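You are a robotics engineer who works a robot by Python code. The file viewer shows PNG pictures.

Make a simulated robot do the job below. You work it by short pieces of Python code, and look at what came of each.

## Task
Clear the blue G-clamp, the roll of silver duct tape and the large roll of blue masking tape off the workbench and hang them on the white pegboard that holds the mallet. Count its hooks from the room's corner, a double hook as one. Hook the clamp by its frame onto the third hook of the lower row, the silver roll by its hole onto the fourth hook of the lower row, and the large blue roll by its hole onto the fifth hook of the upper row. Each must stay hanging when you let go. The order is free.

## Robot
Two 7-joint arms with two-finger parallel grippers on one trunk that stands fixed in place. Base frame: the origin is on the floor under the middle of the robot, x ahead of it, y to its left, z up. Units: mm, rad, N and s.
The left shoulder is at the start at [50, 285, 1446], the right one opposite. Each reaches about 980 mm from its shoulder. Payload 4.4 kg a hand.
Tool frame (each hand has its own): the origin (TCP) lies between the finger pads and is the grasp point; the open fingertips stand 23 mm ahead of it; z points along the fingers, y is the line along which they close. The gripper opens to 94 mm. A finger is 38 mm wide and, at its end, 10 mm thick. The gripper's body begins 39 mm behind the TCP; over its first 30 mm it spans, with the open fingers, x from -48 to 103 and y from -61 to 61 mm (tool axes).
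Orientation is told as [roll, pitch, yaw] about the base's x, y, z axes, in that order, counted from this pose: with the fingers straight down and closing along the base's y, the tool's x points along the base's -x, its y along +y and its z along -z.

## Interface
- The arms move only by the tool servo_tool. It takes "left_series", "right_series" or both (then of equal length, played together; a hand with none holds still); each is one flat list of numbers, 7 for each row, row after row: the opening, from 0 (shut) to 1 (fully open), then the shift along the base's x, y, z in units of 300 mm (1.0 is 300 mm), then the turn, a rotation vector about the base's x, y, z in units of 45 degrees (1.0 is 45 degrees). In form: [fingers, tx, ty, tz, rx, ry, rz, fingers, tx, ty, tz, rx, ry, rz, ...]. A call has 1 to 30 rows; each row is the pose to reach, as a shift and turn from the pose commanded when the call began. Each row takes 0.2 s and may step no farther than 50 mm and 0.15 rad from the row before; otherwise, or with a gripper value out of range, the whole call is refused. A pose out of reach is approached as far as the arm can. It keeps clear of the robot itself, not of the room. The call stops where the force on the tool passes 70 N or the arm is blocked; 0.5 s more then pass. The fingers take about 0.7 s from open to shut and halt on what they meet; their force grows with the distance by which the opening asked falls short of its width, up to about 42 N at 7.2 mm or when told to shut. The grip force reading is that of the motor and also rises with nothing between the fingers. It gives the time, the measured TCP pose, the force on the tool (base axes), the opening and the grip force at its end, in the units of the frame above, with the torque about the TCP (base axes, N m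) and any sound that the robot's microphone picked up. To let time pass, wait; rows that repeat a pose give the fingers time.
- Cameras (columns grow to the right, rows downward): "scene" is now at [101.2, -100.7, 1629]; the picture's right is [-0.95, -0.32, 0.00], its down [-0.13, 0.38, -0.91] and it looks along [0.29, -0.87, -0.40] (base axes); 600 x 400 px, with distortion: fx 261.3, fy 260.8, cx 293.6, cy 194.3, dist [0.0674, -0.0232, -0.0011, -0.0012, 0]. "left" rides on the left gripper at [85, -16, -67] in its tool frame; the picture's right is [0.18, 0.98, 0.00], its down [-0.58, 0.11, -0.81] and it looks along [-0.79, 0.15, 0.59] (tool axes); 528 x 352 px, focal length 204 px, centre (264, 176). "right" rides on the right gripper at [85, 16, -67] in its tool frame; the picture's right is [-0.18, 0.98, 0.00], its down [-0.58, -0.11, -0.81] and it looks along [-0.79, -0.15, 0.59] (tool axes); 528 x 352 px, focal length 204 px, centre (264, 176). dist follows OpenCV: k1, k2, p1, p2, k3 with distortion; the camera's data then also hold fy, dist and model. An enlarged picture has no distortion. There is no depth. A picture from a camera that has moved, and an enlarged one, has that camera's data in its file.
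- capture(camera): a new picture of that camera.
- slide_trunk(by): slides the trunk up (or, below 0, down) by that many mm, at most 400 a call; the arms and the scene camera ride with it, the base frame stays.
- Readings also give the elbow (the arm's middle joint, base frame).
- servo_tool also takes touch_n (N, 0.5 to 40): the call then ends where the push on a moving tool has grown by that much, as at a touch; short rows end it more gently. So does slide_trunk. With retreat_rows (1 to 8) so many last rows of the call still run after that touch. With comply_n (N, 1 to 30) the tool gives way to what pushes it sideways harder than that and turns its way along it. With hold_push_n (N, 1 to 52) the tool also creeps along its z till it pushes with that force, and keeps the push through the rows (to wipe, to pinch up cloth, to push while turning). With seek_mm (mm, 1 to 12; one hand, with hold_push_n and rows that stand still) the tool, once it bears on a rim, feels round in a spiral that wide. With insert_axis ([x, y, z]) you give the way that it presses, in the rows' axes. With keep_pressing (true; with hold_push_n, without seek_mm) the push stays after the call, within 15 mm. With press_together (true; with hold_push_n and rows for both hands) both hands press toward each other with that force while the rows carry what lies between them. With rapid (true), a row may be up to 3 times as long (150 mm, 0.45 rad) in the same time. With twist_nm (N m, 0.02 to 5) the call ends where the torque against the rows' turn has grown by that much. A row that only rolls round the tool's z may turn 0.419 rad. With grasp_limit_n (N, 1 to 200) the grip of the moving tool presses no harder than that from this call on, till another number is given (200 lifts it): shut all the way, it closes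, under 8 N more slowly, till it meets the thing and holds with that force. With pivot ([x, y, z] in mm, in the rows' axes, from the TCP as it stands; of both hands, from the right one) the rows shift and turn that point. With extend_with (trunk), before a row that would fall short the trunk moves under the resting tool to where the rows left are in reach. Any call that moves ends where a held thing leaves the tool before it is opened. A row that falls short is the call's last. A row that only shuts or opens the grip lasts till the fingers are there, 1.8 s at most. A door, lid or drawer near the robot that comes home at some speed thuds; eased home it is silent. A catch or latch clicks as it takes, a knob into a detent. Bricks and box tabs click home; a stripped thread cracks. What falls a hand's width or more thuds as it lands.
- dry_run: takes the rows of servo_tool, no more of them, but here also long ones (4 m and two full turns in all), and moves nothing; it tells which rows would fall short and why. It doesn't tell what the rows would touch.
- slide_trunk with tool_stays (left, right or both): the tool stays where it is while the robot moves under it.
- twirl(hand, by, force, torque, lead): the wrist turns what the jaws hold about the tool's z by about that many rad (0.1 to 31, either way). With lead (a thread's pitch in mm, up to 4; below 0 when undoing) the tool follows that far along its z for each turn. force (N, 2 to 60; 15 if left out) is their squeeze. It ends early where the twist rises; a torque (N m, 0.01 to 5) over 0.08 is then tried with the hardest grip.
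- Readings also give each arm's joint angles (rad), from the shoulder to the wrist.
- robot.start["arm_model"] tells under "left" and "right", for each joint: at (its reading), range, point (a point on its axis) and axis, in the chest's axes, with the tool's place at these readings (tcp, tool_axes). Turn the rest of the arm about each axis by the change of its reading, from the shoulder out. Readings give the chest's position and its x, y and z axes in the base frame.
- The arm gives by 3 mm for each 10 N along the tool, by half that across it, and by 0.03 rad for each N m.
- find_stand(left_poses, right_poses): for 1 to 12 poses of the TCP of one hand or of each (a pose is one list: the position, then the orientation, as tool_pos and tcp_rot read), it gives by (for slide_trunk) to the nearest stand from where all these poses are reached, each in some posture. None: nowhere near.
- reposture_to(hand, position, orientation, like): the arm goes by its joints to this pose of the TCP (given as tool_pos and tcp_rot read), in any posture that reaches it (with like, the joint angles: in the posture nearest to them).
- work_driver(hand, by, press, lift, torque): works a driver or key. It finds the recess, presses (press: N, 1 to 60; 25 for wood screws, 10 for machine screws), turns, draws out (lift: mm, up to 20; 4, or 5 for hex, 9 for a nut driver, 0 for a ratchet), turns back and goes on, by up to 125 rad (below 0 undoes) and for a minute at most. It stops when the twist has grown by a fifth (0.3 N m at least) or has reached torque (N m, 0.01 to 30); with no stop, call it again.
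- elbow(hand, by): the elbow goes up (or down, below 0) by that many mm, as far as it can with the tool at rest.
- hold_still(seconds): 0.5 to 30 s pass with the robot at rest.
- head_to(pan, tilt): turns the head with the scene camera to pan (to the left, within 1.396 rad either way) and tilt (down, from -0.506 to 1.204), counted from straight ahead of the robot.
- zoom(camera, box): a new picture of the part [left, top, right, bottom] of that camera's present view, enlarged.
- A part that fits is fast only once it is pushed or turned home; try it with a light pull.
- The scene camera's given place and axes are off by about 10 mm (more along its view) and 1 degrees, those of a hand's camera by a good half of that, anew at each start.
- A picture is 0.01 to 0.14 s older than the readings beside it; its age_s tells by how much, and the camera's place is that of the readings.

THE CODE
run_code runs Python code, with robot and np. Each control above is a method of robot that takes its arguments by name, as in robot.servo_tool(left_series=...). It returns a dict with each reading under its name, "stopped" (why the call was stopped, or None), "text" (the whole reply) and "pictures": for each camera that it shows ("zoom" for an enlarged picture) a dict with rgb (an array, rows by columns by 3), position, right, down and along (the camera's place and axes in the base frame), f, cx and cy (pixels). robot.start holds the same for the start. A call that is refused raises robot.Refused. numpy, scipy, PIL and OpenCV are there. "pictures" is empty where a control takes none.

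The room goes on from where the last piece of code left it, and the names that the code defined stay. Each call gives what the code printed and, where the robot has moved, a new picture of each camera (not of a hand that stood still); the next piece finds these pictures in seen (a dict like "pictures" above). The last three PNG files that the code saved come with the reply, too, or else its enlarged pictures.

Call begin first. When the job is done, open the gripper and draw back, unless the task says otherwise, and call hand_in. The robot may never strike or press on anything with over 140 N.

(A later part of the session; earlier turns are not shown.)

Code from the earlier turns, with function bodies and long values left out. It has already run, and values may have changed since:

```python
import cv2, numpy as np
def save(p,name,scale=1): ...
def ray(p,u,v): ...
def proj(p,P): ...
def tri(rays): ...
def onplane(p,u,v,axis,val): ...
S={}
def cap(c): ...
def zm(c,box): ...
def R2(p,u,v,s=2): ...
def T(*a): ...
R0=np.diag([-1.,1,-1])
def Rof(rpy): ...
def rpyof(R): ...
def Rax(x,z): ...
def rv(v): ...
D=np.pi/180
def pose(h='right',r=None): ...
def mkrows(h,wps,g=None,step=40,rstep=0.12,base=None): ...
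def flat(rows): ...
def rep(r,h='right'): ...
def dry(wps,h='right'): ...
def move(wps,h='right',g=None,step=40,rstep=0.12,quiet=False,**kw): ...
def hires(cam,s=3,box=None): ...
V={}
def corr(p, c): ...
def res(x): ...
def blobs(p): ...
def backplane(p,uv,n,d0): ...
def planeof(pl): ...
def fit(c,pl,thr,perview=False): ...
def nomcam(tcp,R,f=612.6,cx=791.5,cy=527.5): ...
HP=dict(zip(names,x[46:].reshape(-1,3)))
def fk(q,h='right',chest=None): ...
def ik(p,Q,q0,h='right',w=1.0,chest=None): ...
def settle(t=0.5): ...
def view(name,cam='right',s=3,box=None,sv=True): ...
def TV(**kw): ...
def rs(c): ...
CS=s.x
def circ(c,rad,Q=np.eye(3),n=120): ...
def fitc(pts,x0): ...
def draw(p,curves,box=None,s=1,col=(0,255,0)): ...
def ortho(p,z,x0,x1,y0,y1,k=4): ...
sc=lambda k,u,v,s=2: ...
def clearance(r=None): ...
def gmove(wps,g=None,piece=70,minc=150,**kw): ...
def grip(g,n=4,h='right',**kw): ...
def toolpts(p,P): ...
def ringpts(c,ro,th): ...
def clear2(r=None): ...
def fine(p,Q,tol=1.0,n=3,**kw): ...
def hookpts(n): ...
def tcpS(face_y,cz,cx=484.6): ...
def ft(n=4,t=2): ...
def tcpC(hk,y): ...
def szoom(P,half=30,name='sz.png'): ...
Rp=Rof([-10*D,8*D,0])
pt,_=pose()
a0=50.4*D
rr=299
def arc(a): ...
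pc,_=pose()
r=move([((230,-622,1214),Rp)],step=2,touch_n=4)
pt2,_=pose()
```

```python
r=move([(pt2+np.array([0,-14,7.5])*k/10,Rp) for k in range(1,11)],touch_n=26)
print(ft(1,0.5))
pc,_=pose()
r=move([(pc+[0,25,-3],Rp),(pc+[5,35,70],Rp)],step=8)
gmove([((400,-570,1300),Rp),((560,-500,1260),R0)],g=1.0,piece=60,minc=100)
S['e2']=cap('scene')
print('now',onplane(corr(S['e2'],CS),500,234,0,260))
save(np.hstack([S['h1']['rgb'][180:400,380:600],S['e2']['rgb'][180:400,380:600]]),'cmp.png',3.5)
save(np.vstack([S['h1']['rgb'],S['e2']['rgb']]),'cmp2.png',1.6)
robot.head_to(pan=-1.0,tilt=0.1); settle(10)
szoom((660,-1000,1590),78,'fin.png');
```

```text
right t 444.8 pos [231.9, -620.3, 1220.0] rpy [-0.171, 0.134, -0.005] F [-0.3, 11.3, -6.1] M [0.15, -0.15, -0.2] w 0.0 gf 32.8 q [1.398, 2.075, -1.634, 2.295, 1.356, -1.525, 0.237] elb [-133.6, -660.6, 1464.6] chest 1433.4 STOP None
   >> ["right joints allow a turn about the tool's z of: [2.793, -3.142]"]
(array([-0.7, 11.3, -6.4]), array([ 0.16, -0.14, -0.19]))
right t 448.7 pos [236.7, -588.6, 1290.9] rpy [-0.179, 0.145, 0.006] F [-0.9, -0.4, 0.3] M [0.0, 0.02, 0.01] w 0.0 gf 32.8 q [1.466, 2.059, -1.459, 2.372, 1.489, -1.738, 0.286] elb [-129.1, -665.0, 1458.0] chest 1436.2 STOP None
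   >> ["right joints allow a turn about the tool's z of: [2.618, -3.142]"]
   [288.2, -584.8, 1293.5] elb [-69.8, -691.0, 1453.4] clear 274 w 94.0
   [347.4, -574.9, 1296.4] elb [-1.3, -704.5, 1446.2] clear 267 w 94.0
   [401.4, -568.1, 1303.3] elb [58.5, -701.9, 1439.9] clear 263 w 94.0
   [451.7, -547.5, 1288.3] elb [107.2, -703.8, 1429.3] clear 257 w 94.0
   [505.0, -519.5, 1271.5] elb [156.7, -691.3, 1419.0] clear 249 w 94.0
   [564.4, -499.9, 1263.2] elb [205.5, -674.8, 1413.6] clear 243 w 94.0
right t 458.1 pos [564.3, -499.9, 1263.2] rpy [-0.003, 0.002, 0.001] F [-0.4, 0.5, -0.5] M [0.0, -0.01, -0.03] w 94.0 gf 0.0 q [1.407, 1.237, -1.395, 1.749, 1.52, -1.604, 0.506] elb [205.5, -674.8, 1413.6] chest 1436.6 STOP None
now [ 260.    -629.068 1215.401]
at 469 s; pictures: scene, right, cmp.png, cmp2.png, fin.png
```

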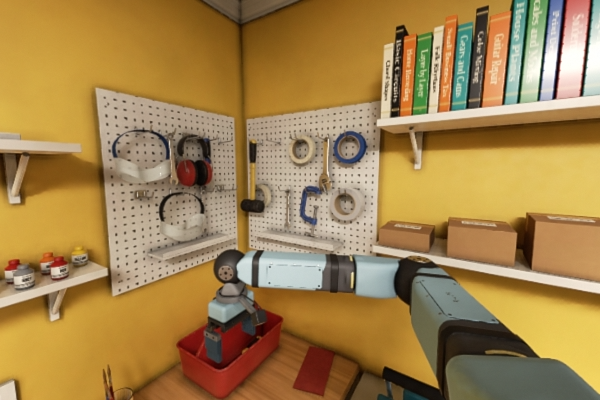

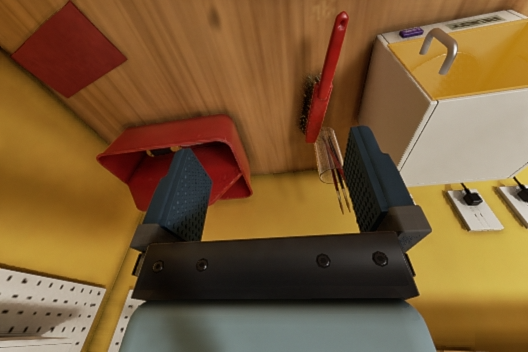

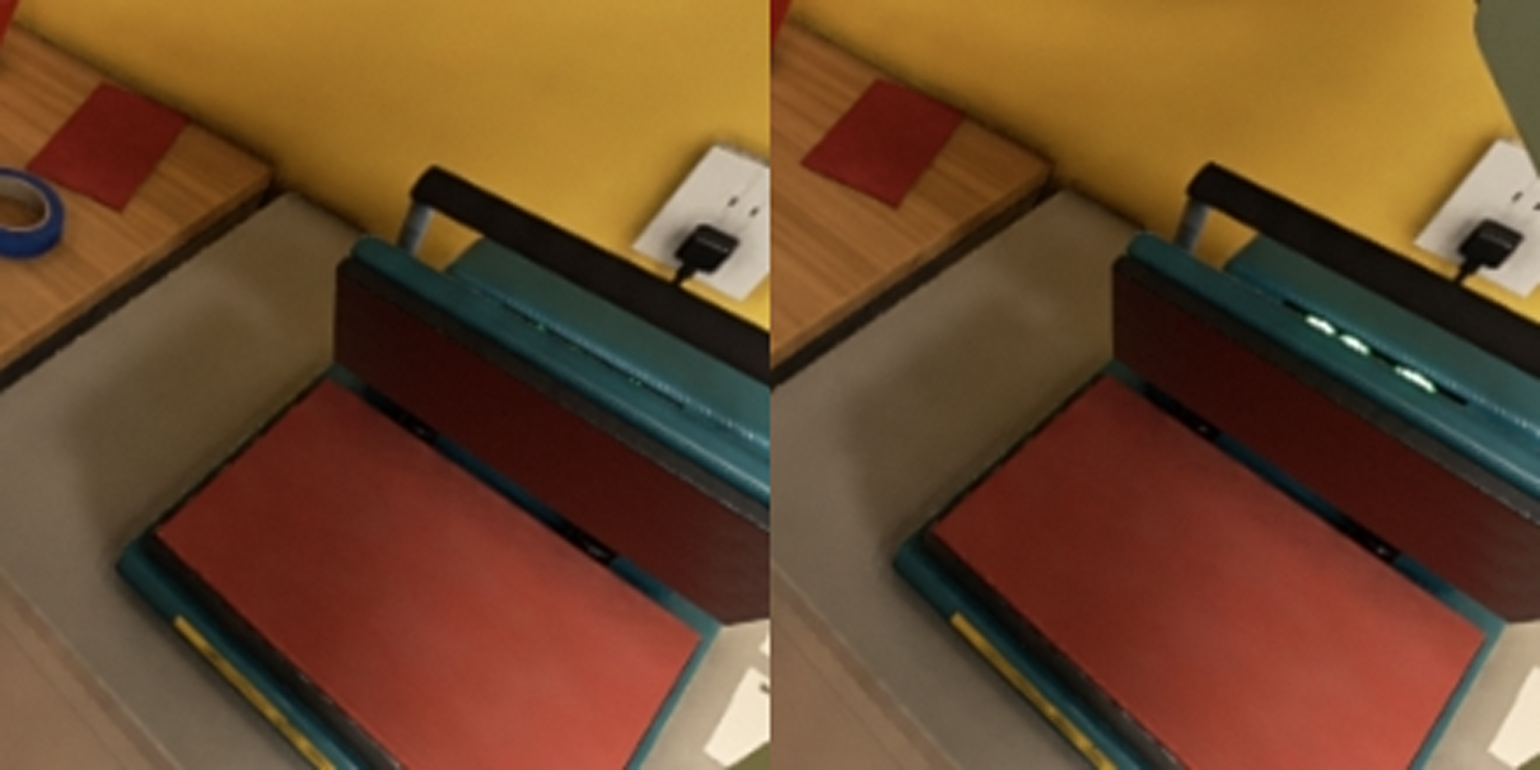

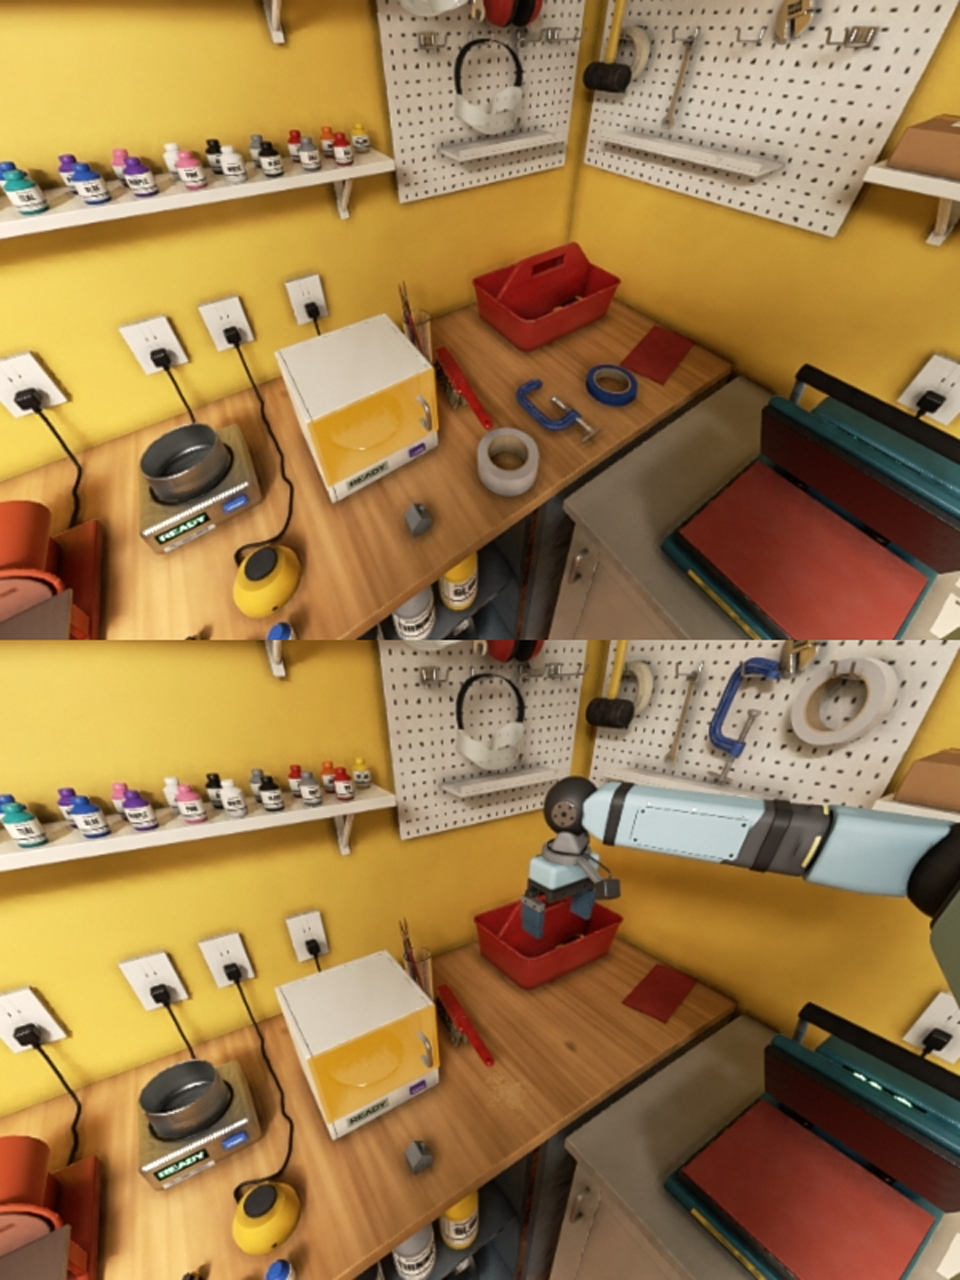

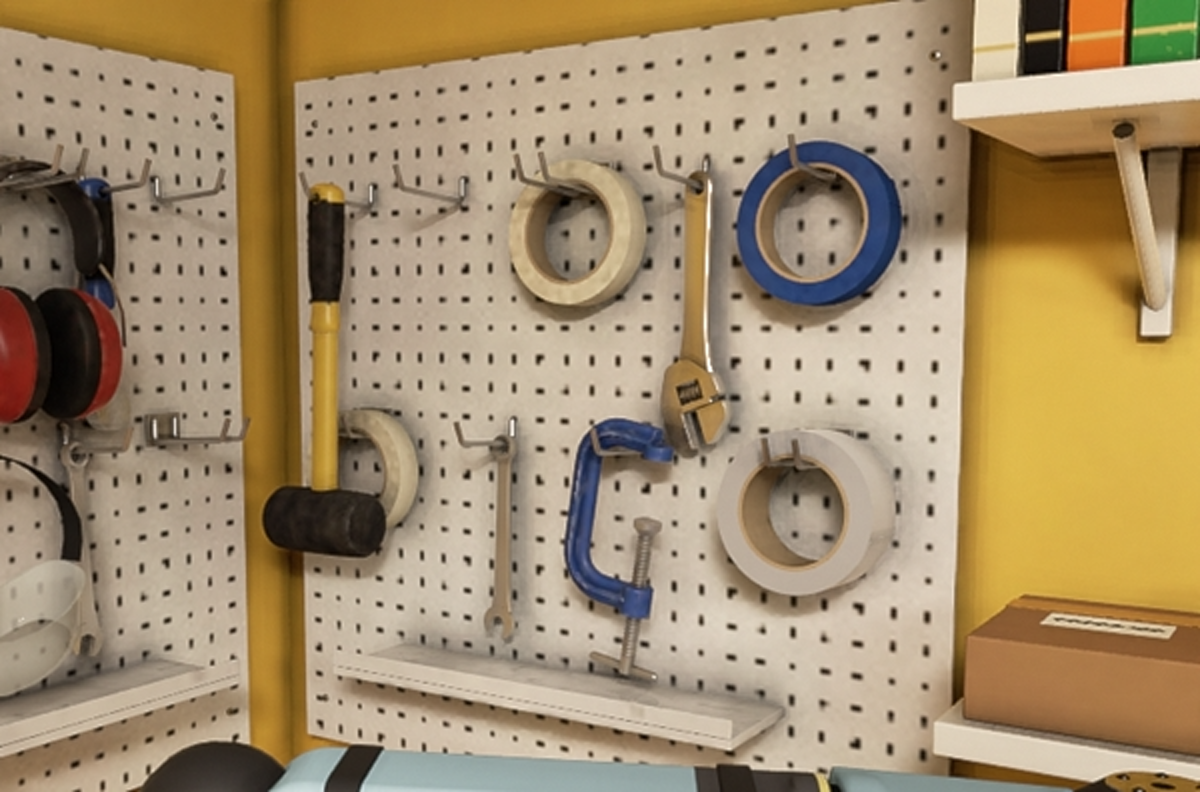

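```python
z_=szoom((660,-1000,1590),78,'fin.png')
print('T ends',onplane(z_,655/2,677/2,1,-976),onplane(z_,592/2,655/2,1,-976))
print('tray back corner',onplane(z_,783/2,707/2,1,-1027),HP['trayback'])
print('handle now',onplane(corr(S['e2'],CS),380+434/3.5,180+181/3.5,0,260),'start',onplane(corr(S['h1'],CS),380+427/3.5,180+185/3.5,0,260))
szoom((615,-975,1385),17,'tray.png')
r=settle(1); print(r['text'])
```

```text
T ends [ 600.163 -976.    1380.649] [ 656.351 -976.    1389.741]
tray back corner [  517.134 -1027.     1358.231] [  513.745 -1026.347  1357.546]
handle now [ 260.    -648.506 1211.578] start [ 260.    -653.361 1212.96 ]
time: 470.4
left_tool_pos: [352.1, -33.6, 1861.1]
left_tcp_rot: [0.0, 0.0, 0.001]
left_contact_force: [0.0, 0.1, -0.6]
left_mean force: [-0.13, -0.36, -0.11]
left_moment: [0.02, 0.02, -0.06]
left_gripper_width: 94.2
left_finger_force: 0.1
left_joint angles: [2.801, 0.033, -1.827, 1.03, -0.377, 2.025, -2.014]
left_elbow: [196.0, 277.2, 1831.8]
right_tool_pos: [564.4, -499.8, 1263.2]
right_tcp_rot: [-0.003, 0.004, 0.001]
right_contact_force: [0.0, -0.2, -1.3]
right_mean force: [-0.01, -0.19, 0.12]
right_moment: [0.01, 0.0, 0.01]
right_gripper_width: 94.0
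right_finger_force: 0.0
right_joint angles: [1.407, 1.237, -1.395, 1.749, 1.52, -1.604, 0.506]
right_elbow: [205.5, -674.8, 1413.6]
trunk travel left (down, up): [-514.0, 50.0]
chest position: [-0.9, -0.1, 1435.1]
chest axes: [[1.0, 0.0, 0.0], [0.0, 1.0, 0.0], [0.0, 0.0, 1.0]]
head pan, tilt: [-1.0, 0.098]
at 470 s; pictures: scene, fin.png, tray.png
```

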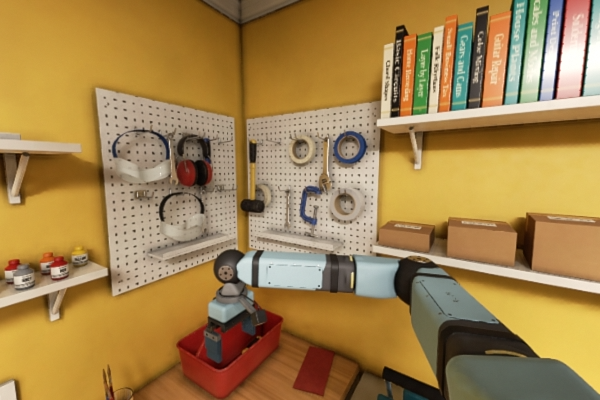

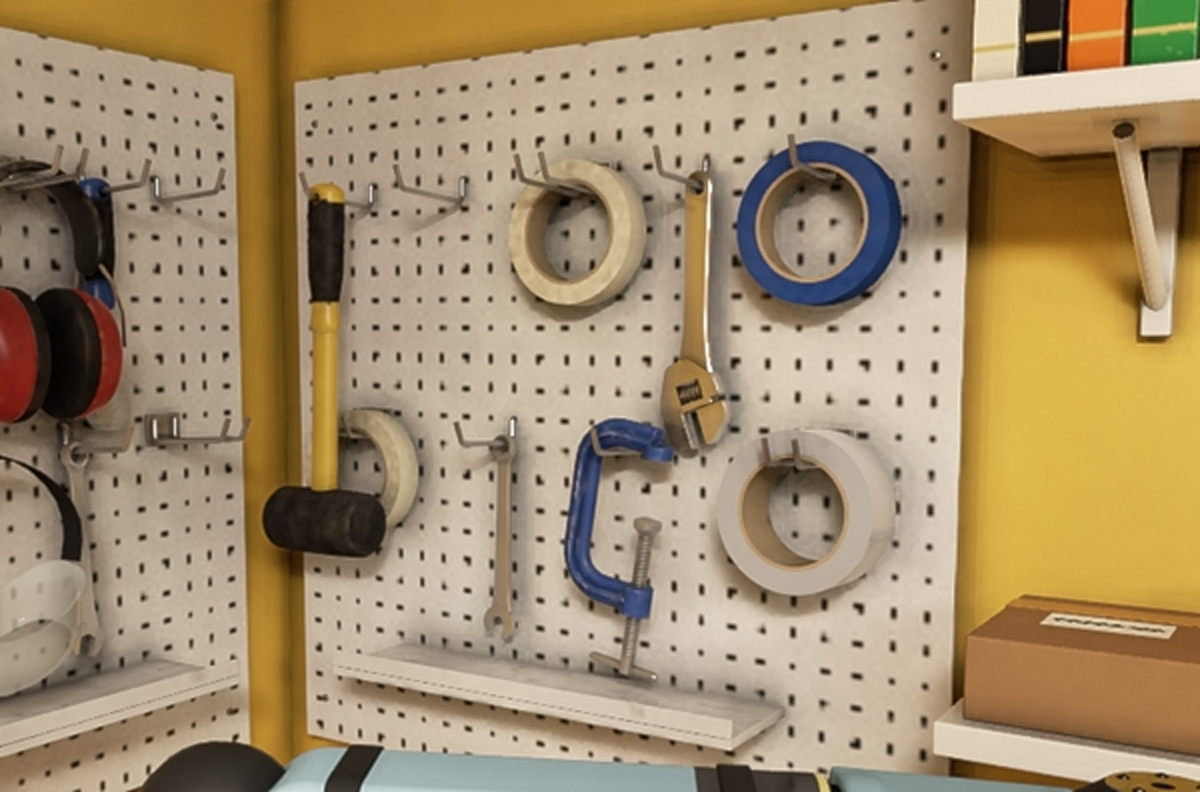

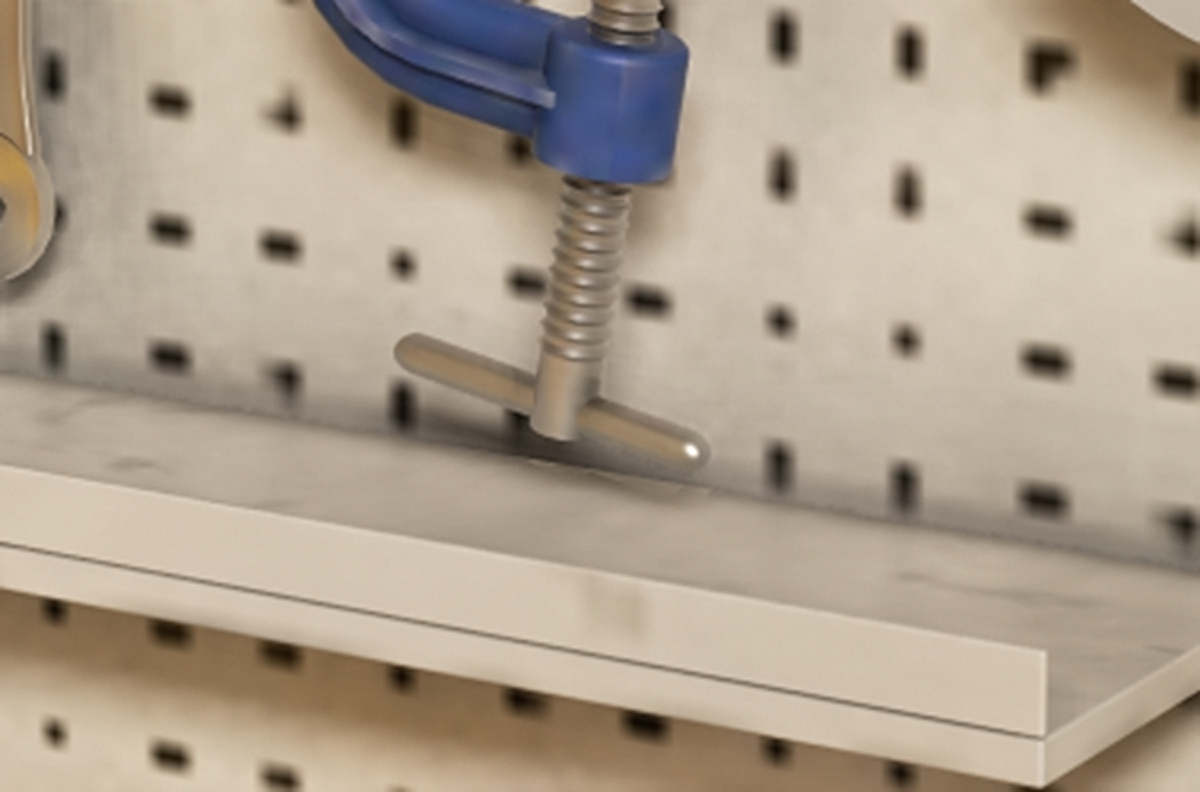

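Request:
hand_in()

```text
Handed in.
```

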